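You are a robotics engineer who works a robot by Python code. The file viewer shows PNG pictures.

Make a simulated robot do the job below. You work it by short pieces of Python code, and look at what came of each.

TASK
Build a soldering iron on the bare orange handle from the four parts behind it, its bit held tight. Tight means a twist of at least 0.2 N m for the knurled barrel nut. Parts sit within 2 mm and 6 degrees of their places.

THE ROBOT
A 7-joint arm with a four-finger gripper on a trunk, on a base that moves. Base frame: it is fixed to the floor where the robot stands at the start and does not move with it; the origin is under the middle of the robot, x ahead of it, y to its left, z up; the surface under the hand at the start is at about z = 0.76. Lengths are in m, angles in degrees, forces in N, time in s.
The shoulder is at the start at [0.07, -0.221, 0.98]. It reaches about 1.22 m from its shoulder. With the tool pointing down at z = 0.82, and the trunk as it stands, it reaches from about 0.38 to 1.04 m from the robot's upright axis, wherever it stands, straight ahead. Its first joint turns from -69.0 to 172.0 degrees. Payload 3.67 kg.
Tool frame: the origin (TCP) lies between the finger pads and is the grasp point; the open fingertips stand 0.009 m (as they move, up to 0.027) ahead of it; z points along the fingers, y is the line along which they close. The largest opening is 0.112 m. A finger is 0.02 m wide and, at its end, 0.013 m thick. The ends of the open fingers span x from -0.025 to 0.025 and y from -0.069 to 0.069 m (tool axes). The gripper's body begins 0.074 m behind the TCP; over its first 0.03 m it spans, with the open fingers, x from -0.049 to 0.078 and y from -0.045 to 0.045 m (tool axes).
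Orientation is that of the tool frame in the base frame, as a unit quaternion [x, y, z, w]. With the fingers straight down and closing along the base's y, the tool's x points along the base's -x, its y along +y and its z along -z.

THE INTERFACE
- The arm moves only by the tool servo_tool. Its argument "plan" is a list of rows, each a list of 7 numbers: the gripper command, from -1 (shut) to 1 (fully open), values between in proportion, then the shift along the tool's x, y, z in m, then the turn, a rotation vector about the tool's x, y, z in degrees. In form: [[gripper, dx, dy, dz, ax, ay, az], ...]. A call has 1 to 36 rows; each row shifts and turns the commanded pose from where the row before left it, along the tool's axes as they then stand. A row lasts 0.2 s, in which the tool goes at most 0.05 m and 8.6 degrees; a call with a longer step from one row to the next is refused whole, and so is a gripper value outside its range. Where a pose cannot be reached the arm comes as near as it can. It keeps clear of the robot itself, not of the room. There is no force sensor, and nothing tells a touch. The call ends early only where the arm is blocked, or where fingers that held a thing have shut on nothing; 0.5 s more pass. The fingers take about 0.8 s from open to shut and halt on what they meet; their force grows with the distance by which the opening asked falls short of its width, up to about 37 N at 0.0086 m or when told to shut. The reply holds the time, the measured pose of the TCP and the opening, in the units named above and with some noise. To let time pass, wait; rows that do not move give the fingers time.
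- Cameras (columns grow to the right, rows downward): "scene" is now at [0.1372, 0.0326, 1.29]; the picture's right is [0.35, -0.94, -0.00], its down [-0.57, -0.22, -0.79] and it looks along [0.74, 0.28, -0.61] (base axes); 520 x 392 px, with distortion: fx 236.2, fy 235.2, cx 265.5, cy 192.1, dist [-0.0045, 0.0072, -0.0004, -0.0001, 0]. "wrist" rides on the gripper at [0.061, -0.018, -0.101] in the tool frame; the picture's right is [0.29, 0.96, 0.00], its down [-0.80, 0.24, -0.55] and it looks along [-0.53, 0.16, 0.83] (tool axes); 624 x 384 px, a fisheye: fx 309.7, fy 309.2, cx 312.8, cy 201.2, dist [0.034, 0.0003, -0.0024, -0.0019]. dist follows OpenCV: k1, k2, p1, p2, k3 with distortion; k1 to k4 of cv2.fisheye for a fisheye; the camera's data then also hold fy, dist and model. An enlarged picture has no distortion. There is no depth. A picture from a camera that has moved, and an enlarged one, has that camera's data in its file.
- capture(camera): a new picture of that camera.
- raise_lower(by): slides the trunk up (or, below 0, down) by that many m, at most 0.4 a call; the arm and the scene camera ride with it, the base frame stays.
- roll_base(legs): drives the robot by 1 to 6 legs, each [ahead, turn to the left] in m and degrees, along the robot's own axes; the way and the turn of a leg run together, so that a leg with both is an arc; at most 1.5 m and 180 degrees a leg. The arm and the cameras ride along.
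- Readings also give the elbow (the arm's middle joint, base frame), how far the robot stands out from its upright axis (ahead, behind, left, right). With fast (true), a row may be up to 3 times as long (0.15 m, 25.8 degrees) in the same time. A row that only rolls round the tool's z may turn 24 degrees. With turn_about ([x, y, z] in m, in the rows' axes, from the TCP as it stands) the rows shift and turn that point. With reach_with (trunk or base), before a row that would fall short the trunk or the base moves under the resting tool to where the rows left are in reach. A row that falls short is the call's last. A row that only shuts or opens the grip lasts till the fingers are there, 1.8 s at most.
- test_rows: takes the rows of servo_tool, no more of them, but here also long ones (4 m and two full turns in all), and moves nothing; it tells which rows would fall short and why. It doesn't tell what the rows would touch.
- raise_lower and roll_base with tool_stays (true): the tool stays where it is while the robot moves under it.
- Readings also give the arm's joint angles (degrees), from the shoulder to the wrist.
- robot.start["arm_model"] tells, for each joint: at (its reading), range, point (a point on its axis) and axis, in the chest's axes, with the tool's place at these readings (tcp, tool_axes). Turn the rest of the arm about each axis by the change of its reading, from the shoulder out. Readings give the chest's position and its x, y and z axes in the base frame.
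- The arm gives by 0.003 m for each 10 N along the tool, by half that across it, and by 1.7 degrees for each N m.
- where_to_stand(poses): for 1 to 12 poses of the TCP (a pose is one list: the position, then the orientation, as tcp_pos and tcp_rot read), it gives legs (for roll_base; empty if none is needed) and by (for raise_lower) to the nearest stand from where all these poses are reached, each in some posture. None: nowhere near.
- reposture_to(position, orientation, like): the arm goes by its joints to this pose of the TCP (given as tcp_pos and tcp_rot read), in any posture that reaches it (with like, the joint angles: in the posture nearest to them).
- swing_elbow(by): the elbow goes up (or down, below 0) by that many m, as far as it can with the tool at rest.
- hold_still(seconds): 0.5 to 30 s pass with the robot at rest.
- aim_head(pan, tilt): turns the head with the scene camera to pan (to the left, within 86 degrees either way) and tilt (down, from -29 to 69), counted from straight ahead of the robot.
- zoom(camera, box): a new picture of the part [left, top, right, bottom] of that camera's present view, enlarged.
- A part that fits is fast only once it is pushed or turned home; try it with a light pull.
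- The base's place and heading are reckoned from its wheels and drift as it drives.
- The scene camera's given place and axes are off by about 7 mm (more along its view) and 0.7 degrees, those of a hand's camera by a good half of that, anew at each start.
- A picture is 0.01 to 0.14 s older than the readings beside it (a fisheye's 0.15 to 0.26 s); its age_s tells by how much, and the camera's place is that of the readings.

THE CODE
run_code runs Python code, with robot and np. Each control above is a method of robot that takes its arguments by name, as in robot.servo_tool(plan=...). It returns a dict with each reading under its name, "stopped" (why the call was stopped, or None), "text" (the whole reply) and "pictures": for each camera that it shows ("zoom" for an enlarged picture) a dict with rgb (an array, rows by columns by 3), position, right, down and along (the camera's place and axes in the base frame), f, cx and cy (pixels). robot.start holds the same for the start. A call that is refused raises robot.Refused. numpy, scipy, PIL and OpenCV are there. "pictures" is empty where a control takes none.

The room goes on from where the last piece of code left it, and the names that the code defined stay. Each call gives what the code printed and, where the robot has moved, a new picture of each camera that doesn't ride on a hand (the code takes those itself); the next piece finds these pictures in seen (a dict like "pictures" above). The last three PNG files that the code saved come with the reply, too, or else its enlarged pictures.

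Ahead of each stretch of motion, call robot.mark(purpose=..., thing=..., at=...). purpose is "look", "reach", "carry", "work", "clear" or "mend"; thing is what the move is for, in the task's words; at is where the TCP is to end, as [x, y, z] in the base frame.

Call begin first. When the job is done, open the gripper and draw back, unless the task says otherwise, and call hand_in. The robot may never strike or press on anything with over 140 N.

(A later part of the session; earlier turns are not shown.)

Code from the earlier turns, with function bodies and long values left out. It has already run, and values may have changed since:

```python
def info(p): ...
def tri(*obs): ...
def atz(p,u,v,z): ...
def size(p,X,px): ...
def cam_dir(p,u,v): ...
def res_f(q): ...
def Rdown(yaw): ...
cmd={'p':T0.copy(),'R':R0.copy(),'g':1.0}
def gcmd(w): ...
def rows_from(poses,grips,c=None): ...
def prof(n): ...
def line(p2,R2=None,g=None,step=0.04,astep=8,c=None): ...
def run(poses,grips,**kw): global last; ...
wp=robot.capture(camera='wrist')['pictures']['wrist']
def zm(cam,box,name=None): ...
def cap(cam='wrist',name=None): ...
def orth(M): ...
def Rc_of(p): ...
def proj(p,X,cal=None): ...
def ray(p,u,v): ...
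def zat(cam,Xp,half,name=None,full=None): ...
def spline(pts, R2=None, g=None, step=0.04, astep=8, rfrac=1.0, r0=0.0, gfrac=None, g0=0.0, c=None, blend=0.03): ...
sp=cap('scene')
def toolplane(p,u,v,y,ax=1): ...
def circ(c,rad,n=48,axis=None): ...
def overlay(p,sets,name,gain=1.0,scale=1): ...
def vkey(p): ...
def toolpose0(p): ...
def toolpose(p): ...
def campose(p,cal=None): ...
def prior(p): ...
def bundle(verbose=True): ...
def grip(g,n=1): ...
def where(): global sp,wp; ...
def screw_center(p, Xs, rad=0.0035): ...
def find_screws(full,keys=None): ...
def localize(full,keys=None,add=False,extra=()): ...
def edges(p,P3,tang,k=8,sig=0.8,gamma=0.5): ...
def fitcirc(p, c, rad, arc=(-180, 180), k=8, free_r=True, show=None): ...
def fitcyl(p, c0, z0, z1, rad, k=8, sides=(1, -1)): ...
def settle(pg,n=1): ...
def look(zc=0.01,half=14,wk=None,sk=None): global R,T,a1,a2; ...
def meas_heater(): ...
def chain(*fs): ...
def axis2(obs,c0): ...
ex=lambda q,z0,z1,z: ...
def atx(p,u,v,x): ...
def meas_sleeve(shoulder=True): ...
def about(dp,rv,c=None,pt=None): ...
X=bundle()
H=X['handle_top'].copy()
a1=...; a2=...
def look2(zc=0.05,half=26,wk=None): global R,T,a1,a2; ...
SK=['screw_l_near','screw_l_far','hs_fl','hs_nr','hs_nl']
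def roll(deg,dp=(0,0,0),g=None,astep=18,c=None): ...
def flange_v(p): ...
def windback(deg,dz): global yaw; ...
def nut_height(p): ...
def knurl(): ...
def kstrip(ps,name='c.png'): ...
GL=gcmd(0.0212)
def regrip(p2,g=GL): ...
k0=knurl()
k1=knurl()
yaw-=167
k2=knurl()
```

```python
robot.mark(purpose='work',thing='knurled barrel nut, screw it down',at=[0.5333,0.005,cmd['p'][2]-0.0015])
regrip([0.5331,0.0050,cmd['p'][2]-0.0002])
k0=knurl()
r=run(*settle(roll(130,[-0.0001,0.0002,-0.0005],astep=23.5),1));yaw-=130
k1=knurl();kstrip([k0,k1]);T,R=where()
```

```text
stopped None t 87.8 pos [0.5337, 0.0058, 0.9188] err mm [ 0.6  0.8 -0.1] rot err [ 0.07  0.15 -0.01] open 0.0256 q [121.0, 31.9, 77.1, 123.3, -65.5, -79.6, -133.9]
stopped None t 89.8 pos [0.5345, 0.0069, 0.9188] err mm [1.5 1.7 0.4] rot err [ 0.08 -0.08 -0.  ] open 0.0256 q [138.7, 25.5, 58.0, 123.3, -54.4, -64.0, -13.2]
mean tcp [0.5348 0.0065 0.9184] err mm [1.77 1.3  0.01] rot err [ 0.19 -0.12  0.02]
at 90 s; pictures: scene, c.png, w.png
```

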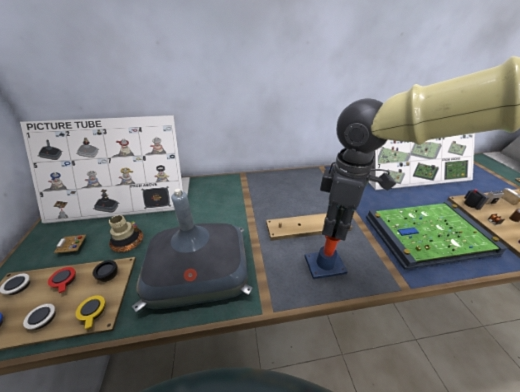

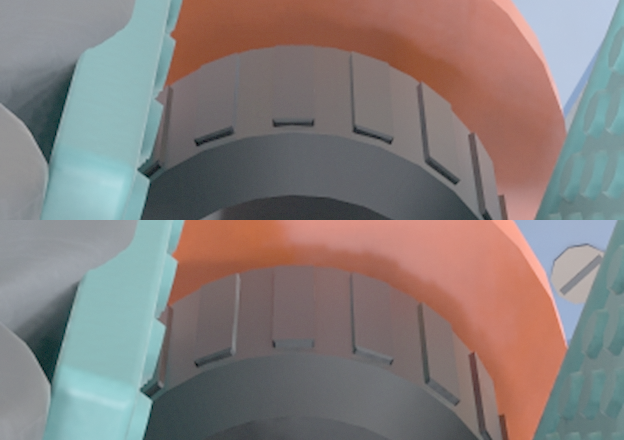

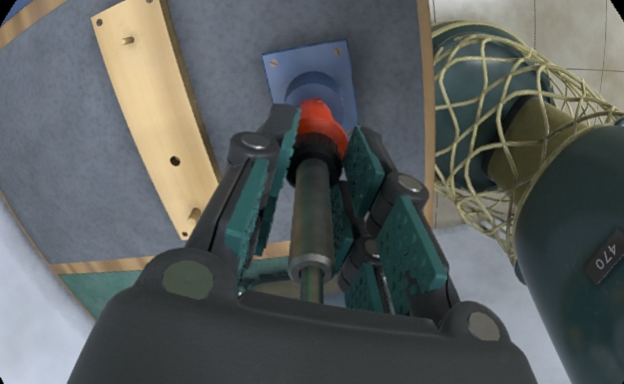

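```python
r=run(*settle(roll(93,[-0.0003,0.0,-0.0004],astep=23.5),1));yaw-=93
k2=knurl();kstrip([k1,k2]);T,R=where()
```

```text
stopped None t 91.3 pos [0.5343, 0.0069, 0.9186] err mm [1.6 1.7 0.6] rot err [ 0.34 -0.12 -0.44] open 0.0256 q [153.9, 13.2, 40.9, 123.3, -35.3, -49.5, 62.7]
mean tcp [0.534  0.0058 0.9185] err mm [1.27 0.58 0.55] rot err [ 0.33 -0.04 -0.3 ]
at 91 s; pictures: scene, c.png, w.png
```

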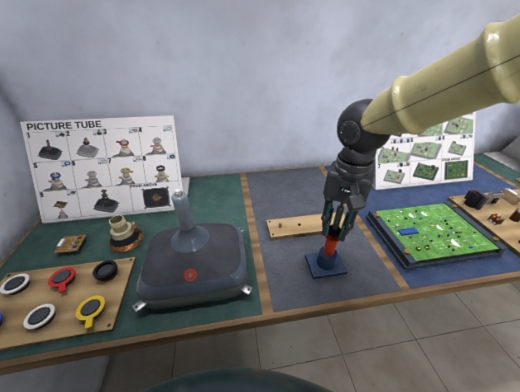

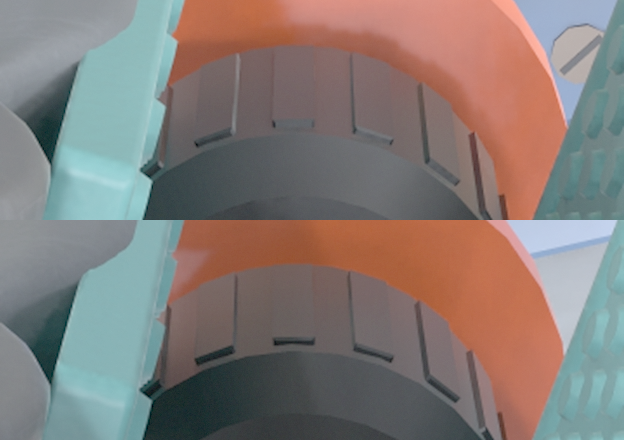

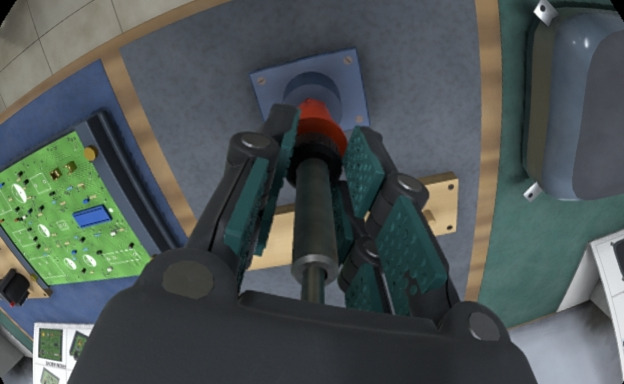

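```python
localize(sp,SK)
a1=zat('scene',H+[0,0,0.04],30,'a.png',sp)
r=run(*settle(roll(97,[0.0,0.0,-0.0003],astep=23.5),1));yaw-=97
k3=knurl();kstrip([k2,k3]);T,R=where();print(yaw)
```

```text
loc scene d mm [ 0.3   0.13 -0.44] deg [-0.02  0.    0.01] {'screw_l_near': [0.2, 0.0], 'screw_l_far': [-0.1, 0.3], 'hs_fl': [-0.1, -0.3], 'hs_nr': [0.3, -0.0], 'hs_nl': [-0.4, 0.0]}
stopped None t 92.8 pos [0.5344, 0.0068, 0.9186] err mm [1.7 1.6 0.9] rot err [ 0.4  -0.12  0.18] open 0.0258 q [166.6, -6.4, 25.4, 123.4, 0.1, -41.5, 126.0]
mean tcp [0.5336 0.0066 0.9191] err mm [0.85 1.39 1.45] rot err [ 0.28 -0.12  0.07]
-100.0
at 93 s; pictures: scene, a.png, c.png, w.png
```

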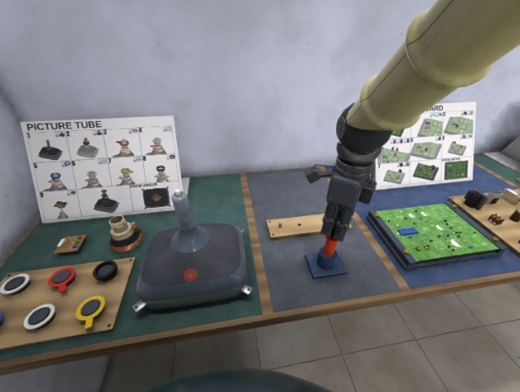

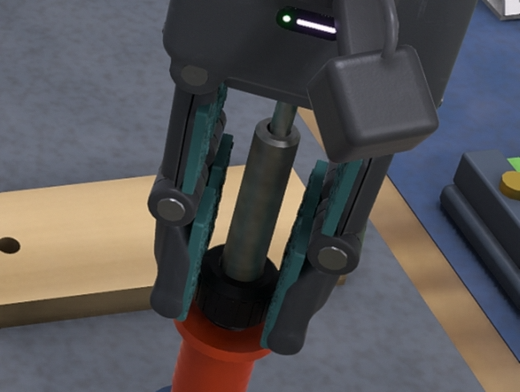

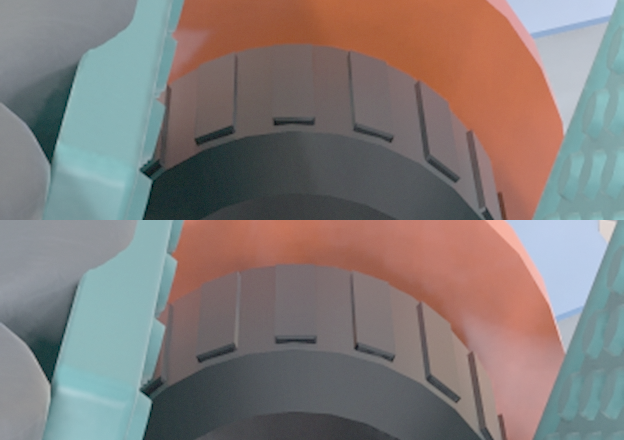

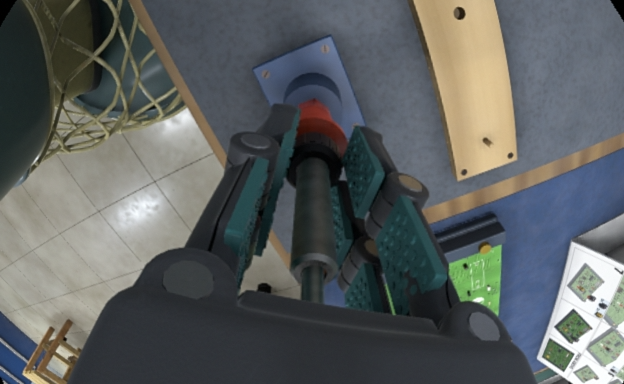

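```python
print(last['joints allow a turn about the tool\'s z of'])
r=run(*settle(roll(13,[0.0,0.0,0.0008],astep=7),2));yaw-=13
k4=knurl();kstrip([k3,k4]);T,R=where();print(yaw)
```

```text
[50.0, -360.0]
stopped None t 93.7 pos [0.5342, 0.0073, 0.9185] err mm [1.5 2.1 0. ] rot err [ 0.13 -0.19 -0.1 ] open 0.0258 q [168.0, -9.3, 23.7, 123.4, 5.3, -41.6, 134.3]
mean tcp [0.5334 0.0074 0.919 ] err mm [0.68 2.21 0.56] rot err [ 0.12 -0.2  -0.11]
-113.0
at 94 s; pictures: scene, c.png, w.png
```

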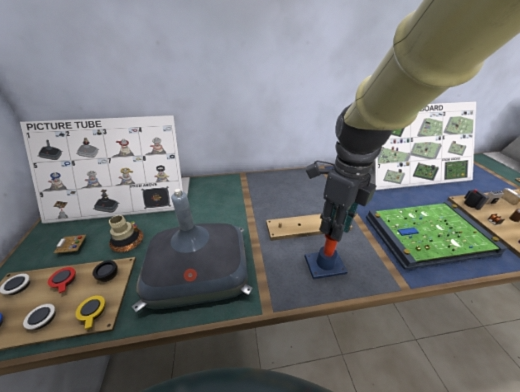

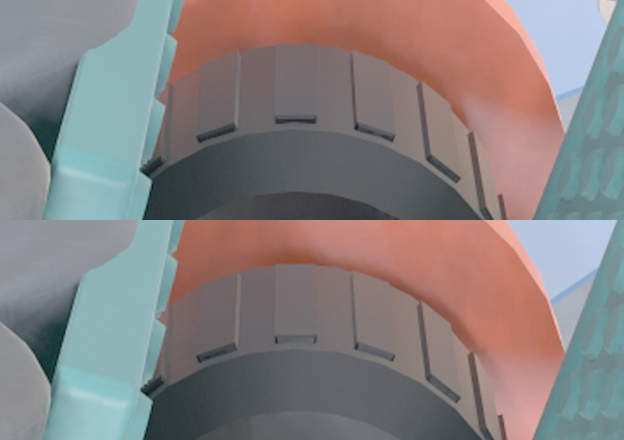

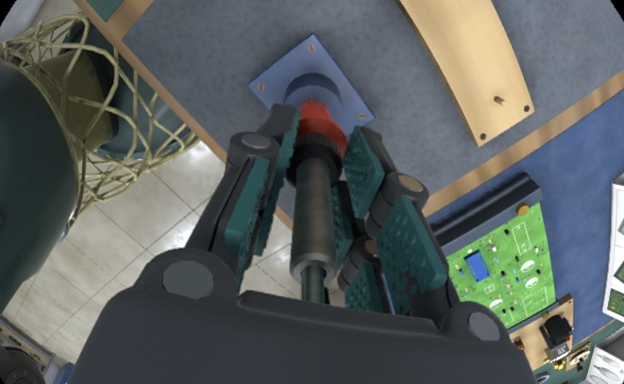

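```python
robot.mark(purpose='work',thing='knurled barrel nut, wind back for the next turn',at=(cmd['p']+[0,0,0.001]).tolist())
def windback(deg,dz):
    p2=cmd['p']+[0,0,dz]
    pg=chain(lambda c:([(p2,c['R'])],[gcmd(0.038)]),lambda c:([(p2,c['R'])],[gcmd(0.038)]),lambda c:roll(-deg,astep=23.5,c=c))
    t=robot.test_rows(plan=rows_from(*pg))['text'];print(t)
    assert 'every' in t
    global yaw
    run(*settle(pg,2));yaw+=deg
windback(333,0.001)
look2(0.015,16,['hs_fl','hs_fr','screw_r_near']);nut_height(a1)
cn,_=fitcirc(a2,H+[0,0,nut_height.z+0.017],0.011,(-100,100),k=8,free_r=False);print(R.T@(cn-T))
```

```text
every row is in reach
stopped None t 98.1 pos [0.5337, 0.0058, 0.9201] err mm [1.  0.6 0.6] rot err [ 0.19 -0.18 -0.23] open 0.0382 q [120.8, 31.9, 77.5, 123.3, -65.8, -79.9, -133.4]
mean tcp [0.5334 0.0063 0.9207] err mm [0.69 1.08 1.21] rot err [ 0.12 -0.17 -0.26]
loc wrist d mm [ 0.03  0.84 -1.43] deg [ 0.   -0.01 -0.06] {'hs_fl': [0.1, -0.1], 'hs_fr': [-0.2, -0.1], 'screw_r_near': [0.1, 0.3]}
TCP [0.5334 0.0071 0.9192] err mm [ 0.72  1.92 -0.22] end-H mm [-0.07  0.59 -8.62] palm gap mm 3.08
loc scene d mm [ 0.43  0.12 -0.43] deg [-0.02  0.01  0.02] {'screw_l_near': [0.1, -0.1], 'screw_l_far': [-0.2, 0.5], 'hs_fl': [-0.2, -0.1], 'hs_nr': [0.3, 0.2], 'hs_nl': [-0.1, -0.4]}
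circ [533.12   6.23 876.14] r 19.1 mad 0.11 px [225.1 314.7]
circ [530.62   7.1  883.61] r 13.5 mad 0.65 px [226.  295.6]
nut bottom - H mm -11.03 lat 0.75
circ [532.78   5.57 898.13] r 11.0 mad 0.33 px [305.8 379.6]
[-0.0016  0.0008  0.0211]
at 98 s; pictures: scene, w.png, a.png, b.png
```

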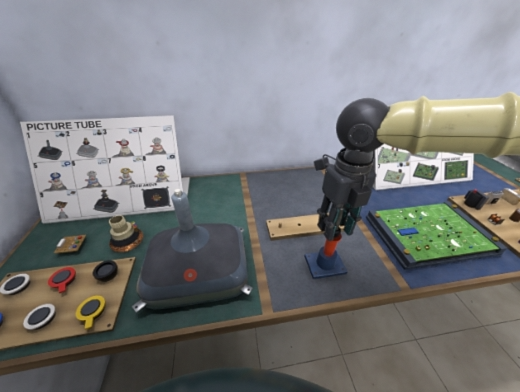

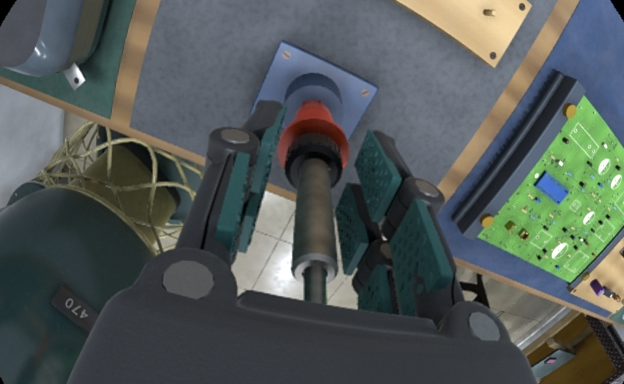

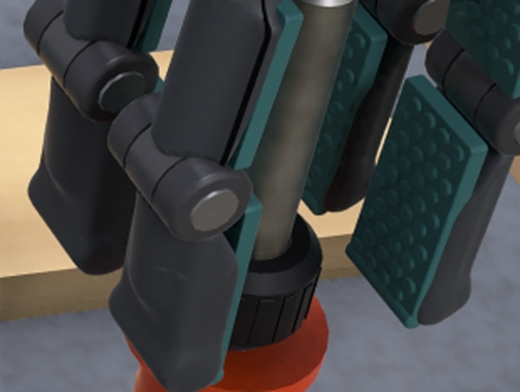

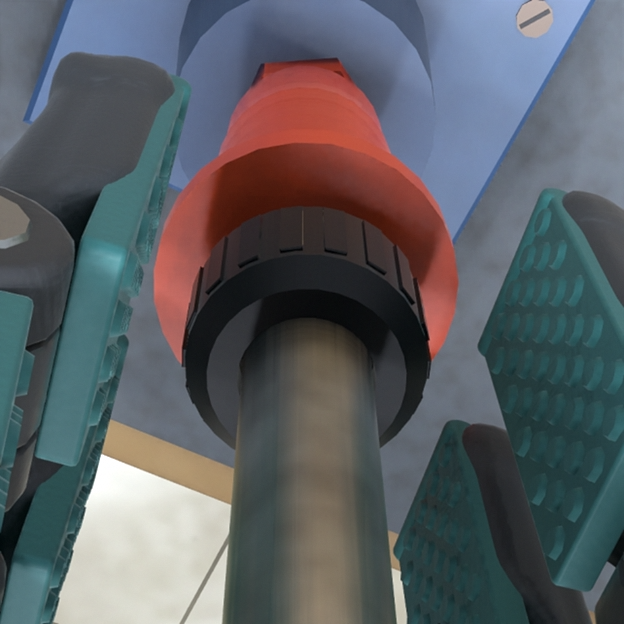

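```python
robot.mark(purpose='work',thing='knurled barrel nut, screw it down',at=[0.5330,0.005,0.9183])
regrip([0.5324,0.0047,0.9183])
k0=knurl()
r=run(*settle(roll(107,[0.0,0.0003,-0.0002],astep=23.5),1));yaw-=107
k1=knurl();kstrip([k0,k1]);T,R=where()
```

```text
stopped None t 99.0 pos [0.5331, 0.0062, 0.9189] err mm [0.7 1.5 0.6] rot err [ 0.23 -0.28 -0.23] open 0.0256 q [120.8, 32.0, 77.5, 123.4, -65.9, -79.8, -133.4]
stopped None t 101.0 pos [0.5329, 0.0066, 0.9185] err mm [0.5 1.6 0.4] rot err [ 0.19 -0.13 -0.25] open 0.0256 q [134.2, 27.8, 62.9, 123.4, -57.9, -68.1, -33.0]
mean tcp [0.5334 0.0063 0.9191] err mm [0.98 1.31 1.03] rot err [ 0.2  -0.15 -0.22]
at 101 s; pictures: scene, c.png, w.png
```

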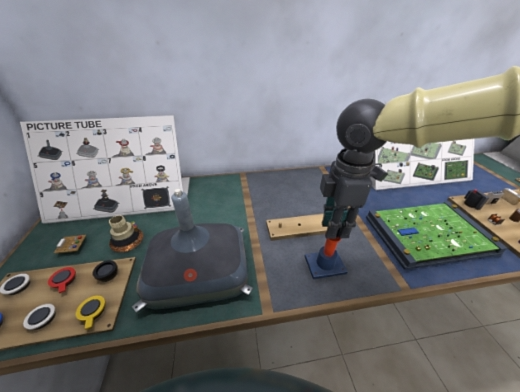

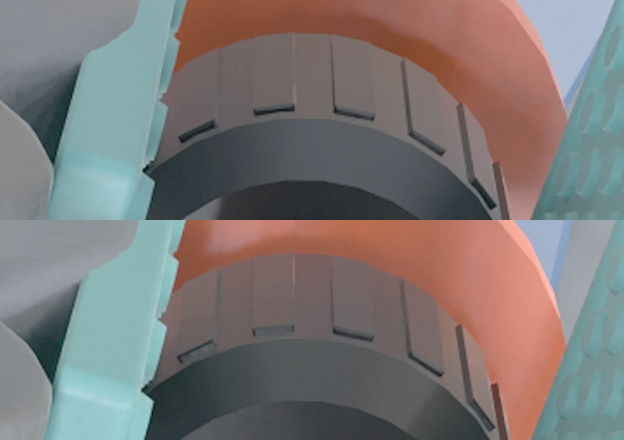

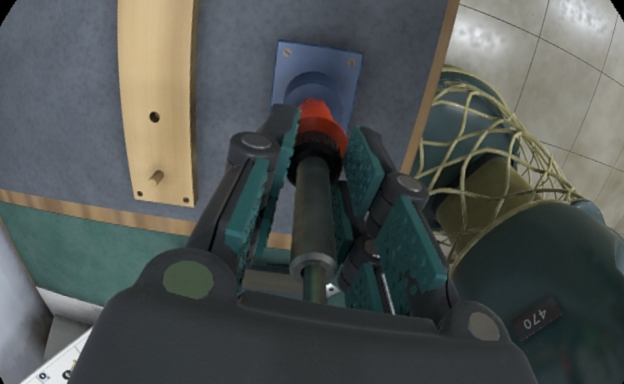

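```python
r=run(*settle(roll(93,[0.0,0.0,-0.0001],astep=23.5),1));yaw-=93
k2=knurl();kstrip([k1,k2]);T,R=where()
```

```text
stopped None t 102.6 pos [0.5321, 0.0055, 0.9177] err mm [-0.3  0.5 -0.3] rot err [ 0.04 -0.23  0.04] open 0.0256 q [149.7, 17.4, 45.9, 123.5, -42.6, -53.6, 46.3]
mean tcp [0.5322 0.0059 0.919 ] err mm [-0.17  0.88  0.97] rot err [ 0.05 -0.33  0.01]
at 103 s; pictures: scene, c.png, w.png
```

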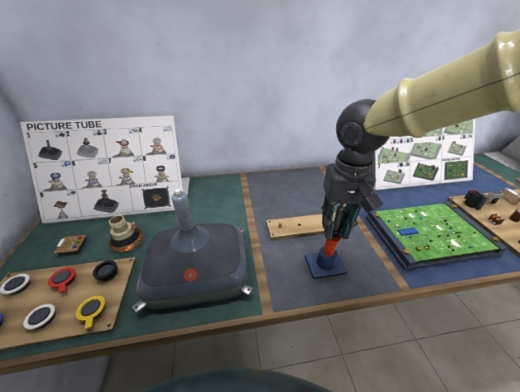

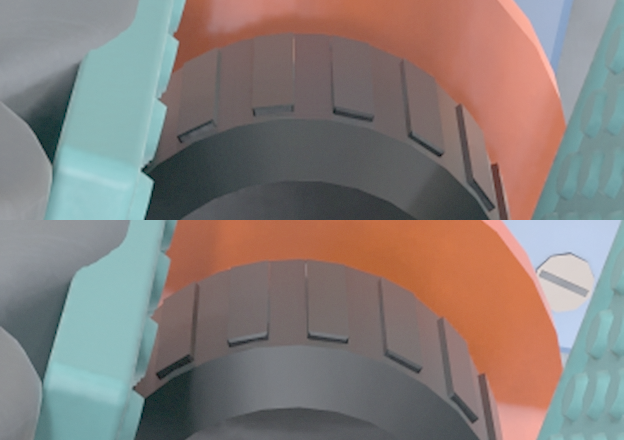

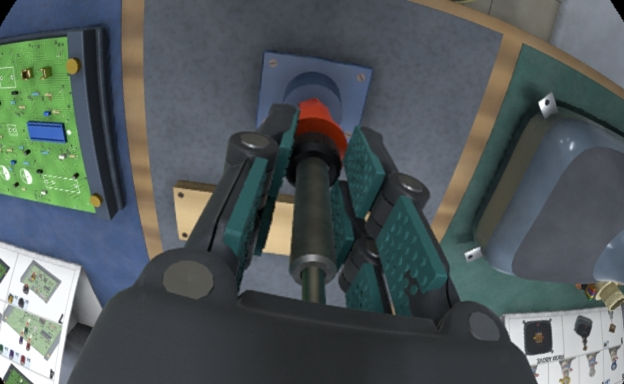

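```python
robot.mark(purpose='work',thing='knurled barrel nut, tighten',at=cmd['p'].tolist())
r=run([(cmd['p']+[0.0005,0.0002,0.0002],cmd['R'])]*2,[-1.0,-1.0])
T,R=where();k3=knurl();f0=wp
r=run(*settle(roll(4,astep=2),1));yaw-=4
T,R=where();k4=knurl();kstrip([k2,k3,k4]);f1=wp
a2=zm('wrist',[245,70,385,210],'b.png')
```

```text
stopped None t 103.1 pos [0.5323, 0.0057, 0.9177] err mm [-0.6  0.5 -0.5] rot err [-0.09 -0.13 -0.3 ] open 0.0256 q [149.7, 17.3, 45.9, 123.4, -42.5, -53.6, 46.4]
mean tcp [0.5325 0.0057 0.9185] err mm [-0.37  0.53  0.3 ] rot err [-0.02 -0.26 -0.22]
stopped None t 103.9 pos [0.5324, 0.0057, 0.9177] err mm [-0.5  0.5 -0.5] rot err [ 0.03 -0.23  0.55] open 0.0256 q [150.3, 16.8, 45.2, 123.4, -41.6, -53.0, 48.9]
mean tcp [0.5322 0.0055 0.9189] err mm [-0.7   0.34  0.66] rot err [-0.01 -0.25  0.58]
at 104 s; pictures: scene, w.png, c.png, b.png
```

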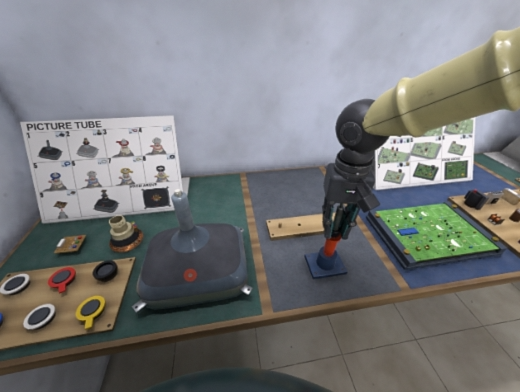

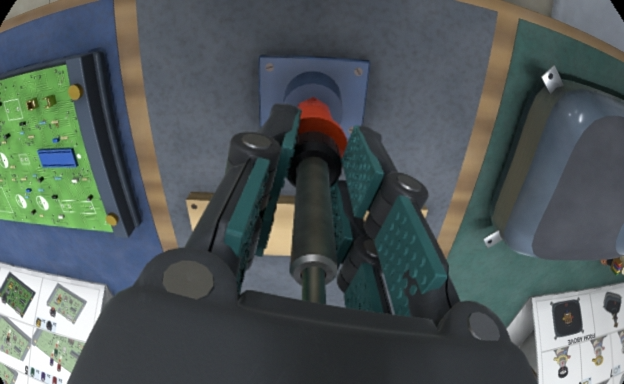

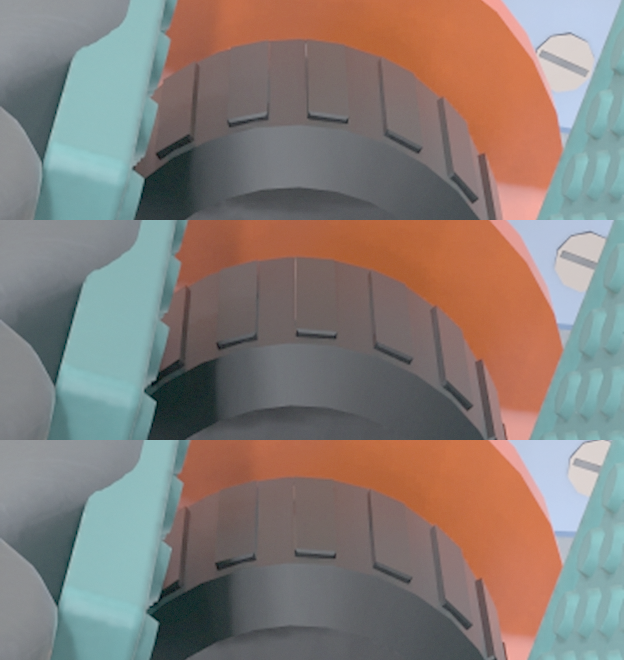

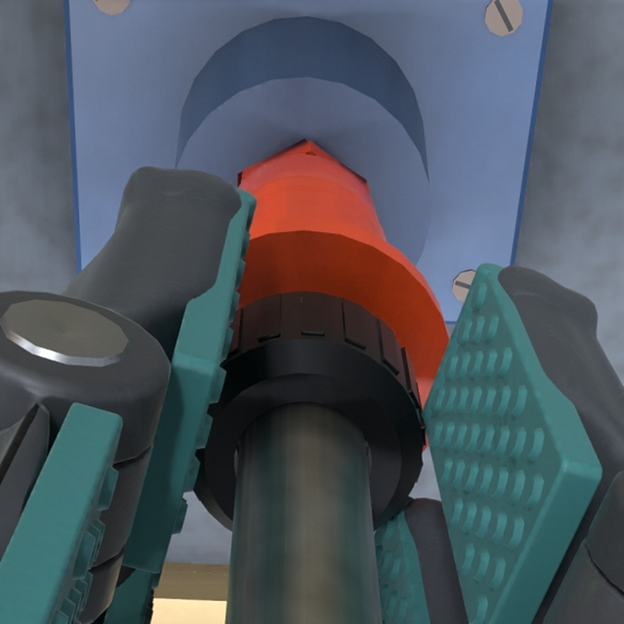

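```python
r=run(*settle(roll(5,astep=2),3));yaw-=5
T,R=where();k5=knurl();kstrip([k3,k4,k5]);f2=wp
a2=zm('wrist',[245,70,385,210],'b.png')
```

```text
stopped None t 105.4 pos [0.5325, 0.0056, 0.9177] err mm [-0.4  0.4 -0.5] rot err [ 0.01 -0.11  0.71] open 0.0256 q [150.8, 16.3, 44.7, 123.3, -40.8, -52.6, 53.0]
mean tcp [0.5323 0.0058 0.918 ] err mm [-0.62  0.64 -0.21] rot err [ 0.02 -0.24  0.65]
at 105 s; pictures: scene, w.png, c.png, b.png
```

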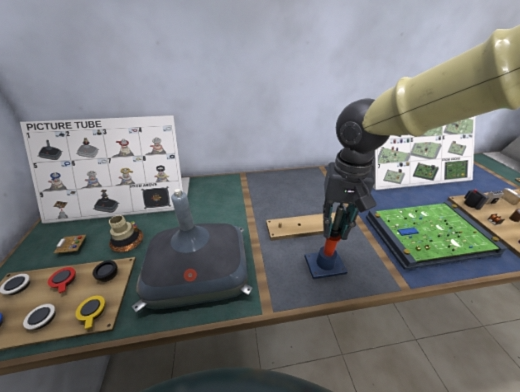

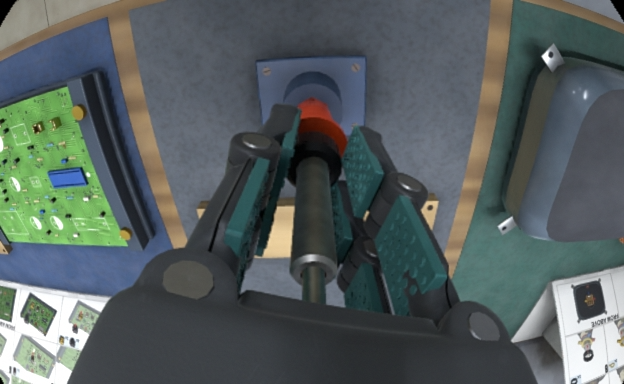

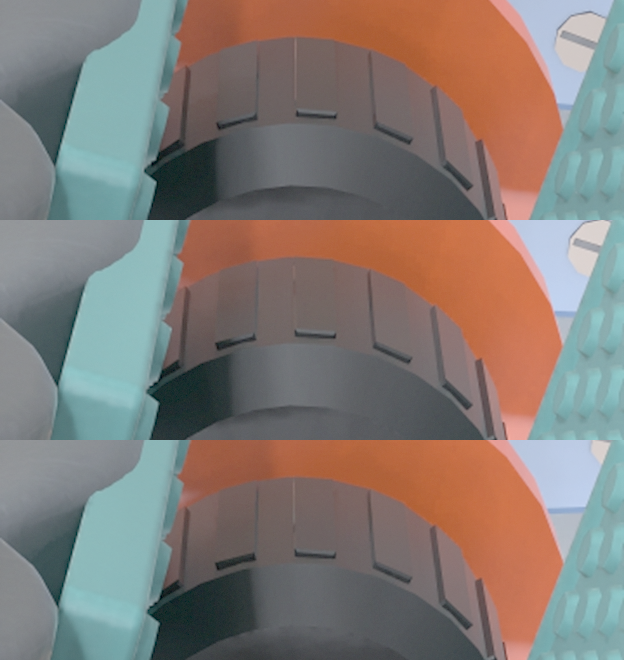

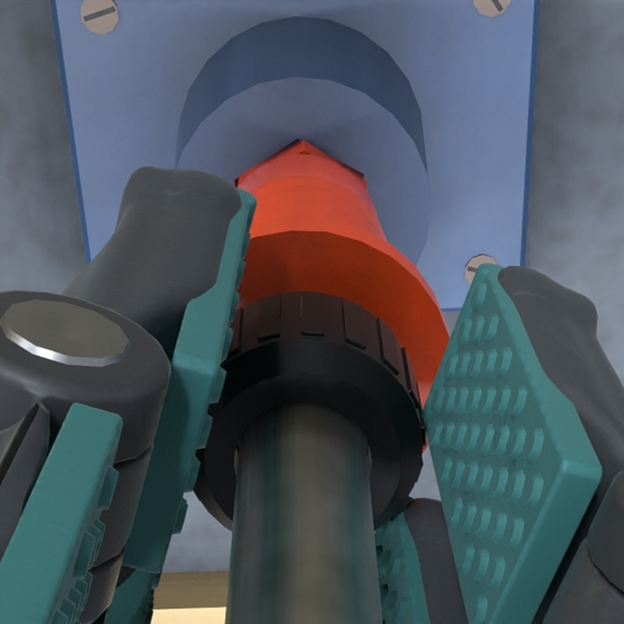

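```python
r=run(*settle(roll(12,astep=3),2));yaw-=12
T,R=where();k6=knurl();kstrip([k4,k5,k6]);f3=wp
a2=zm('wrist',[245,70,385,210],'b.png')
```

```text
stopped None t 107.1 pos [0.5326, 0.0056, 0.9177] err mm [-0.3  0.4 -0.5] rot err [ 0.11 -0.12  1.11] open 0.0256 q [152.9, 14.1, 42.2, 123.3, -37.3, -50.6, 61.4]
mean tcp [0.533  0.0061 0.9186] err mm [0.13 0.9  0.4 ] rot err [ 0.07 -0.2   1.09]
at 107 s; pictures: scene, w.png, c.png, b.png
```

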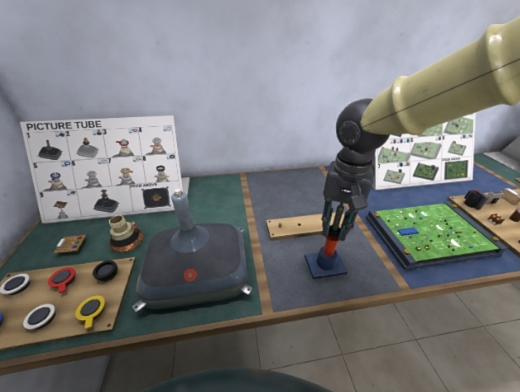

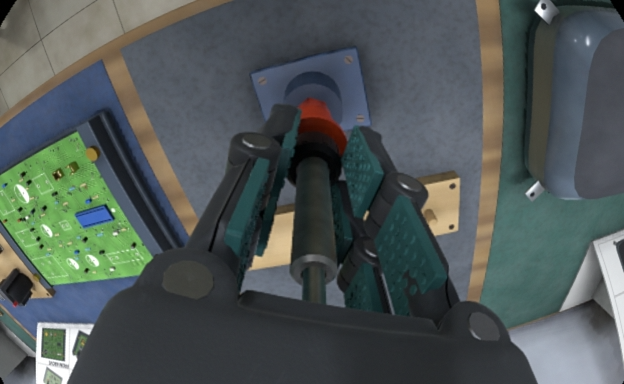

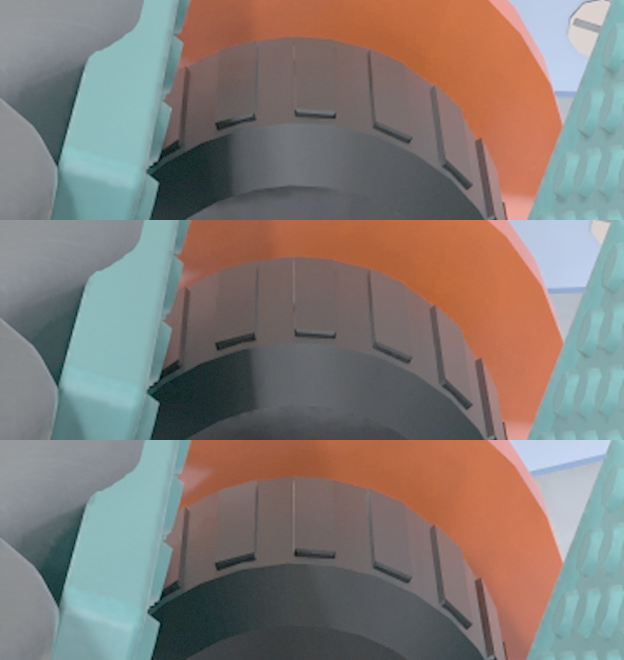

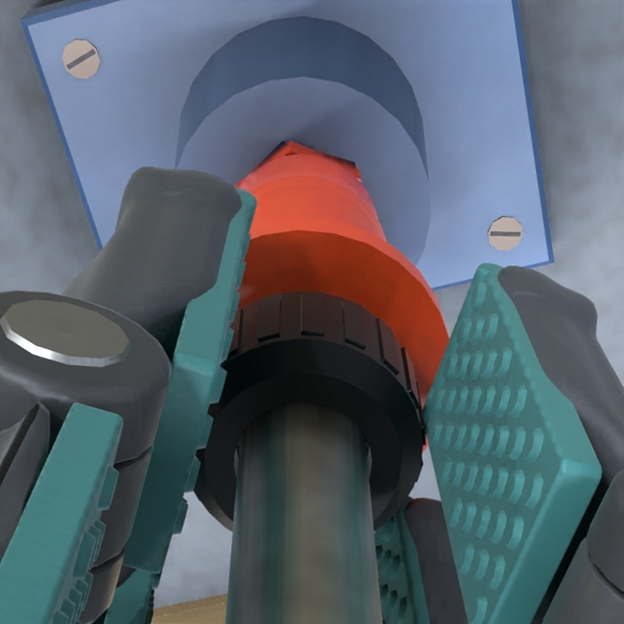

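```python
end=np.array([0.533,-0.06,1.11])
robot.mark(purpose='clear',thing='finished soldering iron',at=end.tolist())
r=grip(gcmd(0.045))
r=run(*settle(spline([[cmd['p'][0],cmd['p'][1],1.08],end],g=1.0,step=0.03,blend=0.04),1))
sp=cap('scene');localize(sp,SK+['screw_r_near'])
e1=zat('scene',H+[0,0,0.04],26,None,sp)
e2=zat('scene',H+[0,0,-0.02],50,'b.png',sp)
f,_=fitcirc(e1,X['flange'],0.0191,((-120,-60),(60,120)),k=5,free_r=False)
fitcyl(e1,H,H[2]+0.018,H[2]+0.064,0.0071)
ax0=np.r_[f[:2],H[2]]
overlay(e1,[circ(f,0.0191),circ(ax0+[0,0,-0.0108],0.0135),circ(ax0+[0,0,0.0062],0.011),circ(ax0+[0,0,0.0705],0.00585,24),ax0+[0,0,0.098]],'a.png',1.3,2)
```

```text
stopped None t 107.7 pos [0.5343, 0.0067, 0.9179] err mm [ 1.4  1.5 -0.3] rot err [-0.   -0.11  0.2 ] open 0.0446 q [153.1, 13.9, 42.1, 123.3, -37.0, -50.4, 62.1]
stopped None t 110.3 pos [0.5327, -0.0588, 1.1109] err mm [-0.3  1.2  0.9] rot err [ 0.23 -0.   -0.03] open 0.1119 q [157.3, 30.1, 53.5, 114.6, -36.7, -78.1, 60.1]
loc scene d mm [ 0.19  0.44 -0.02] deg [-0.02  0.02 -0.02] {'screw_l_near': [0.1, 0.0], 'screw_l_far': [-0.2, 0.5], 'hs_fl': [-0.1, -0.2], 'hs_nr': [0.2, -0.2], 'hs_nl': [-0.5, -0.2], 'screw_r_near': [0.5, 0.3]}
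circ [533.12   6.23 876.14] r 19.1 mad 0.29 px [220.3 329.8]
cyl lateral dir [-0.05 -1.    0.  ] off mm [0.07 0.09] r 7.11 mad 0.09
at 110 s; pictures: scene, b.png, a.png
```

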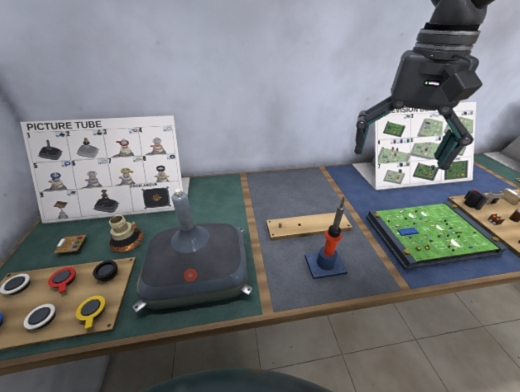

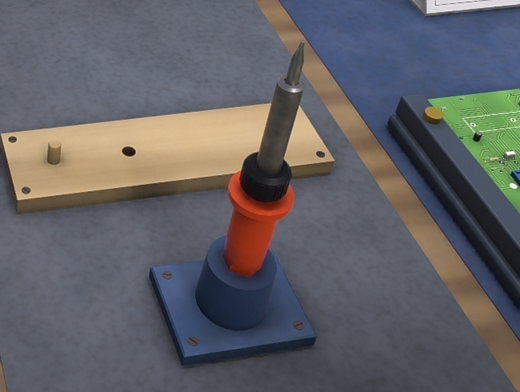

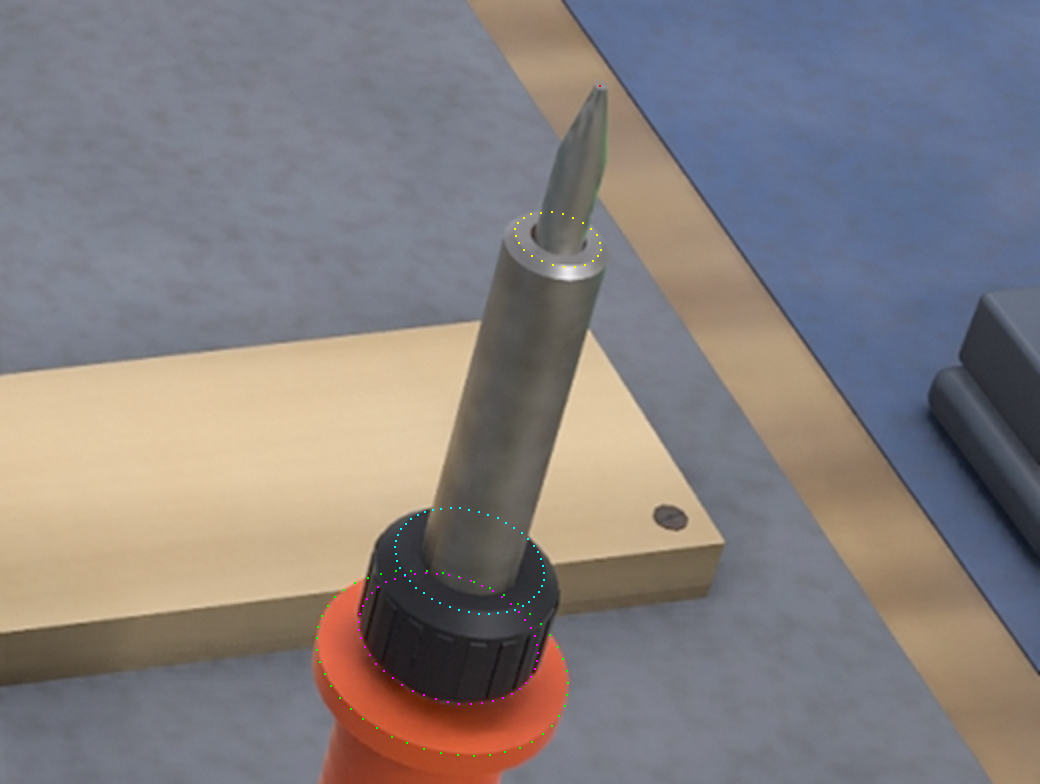

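Request:
hand_in()

```text
Handed in.
```

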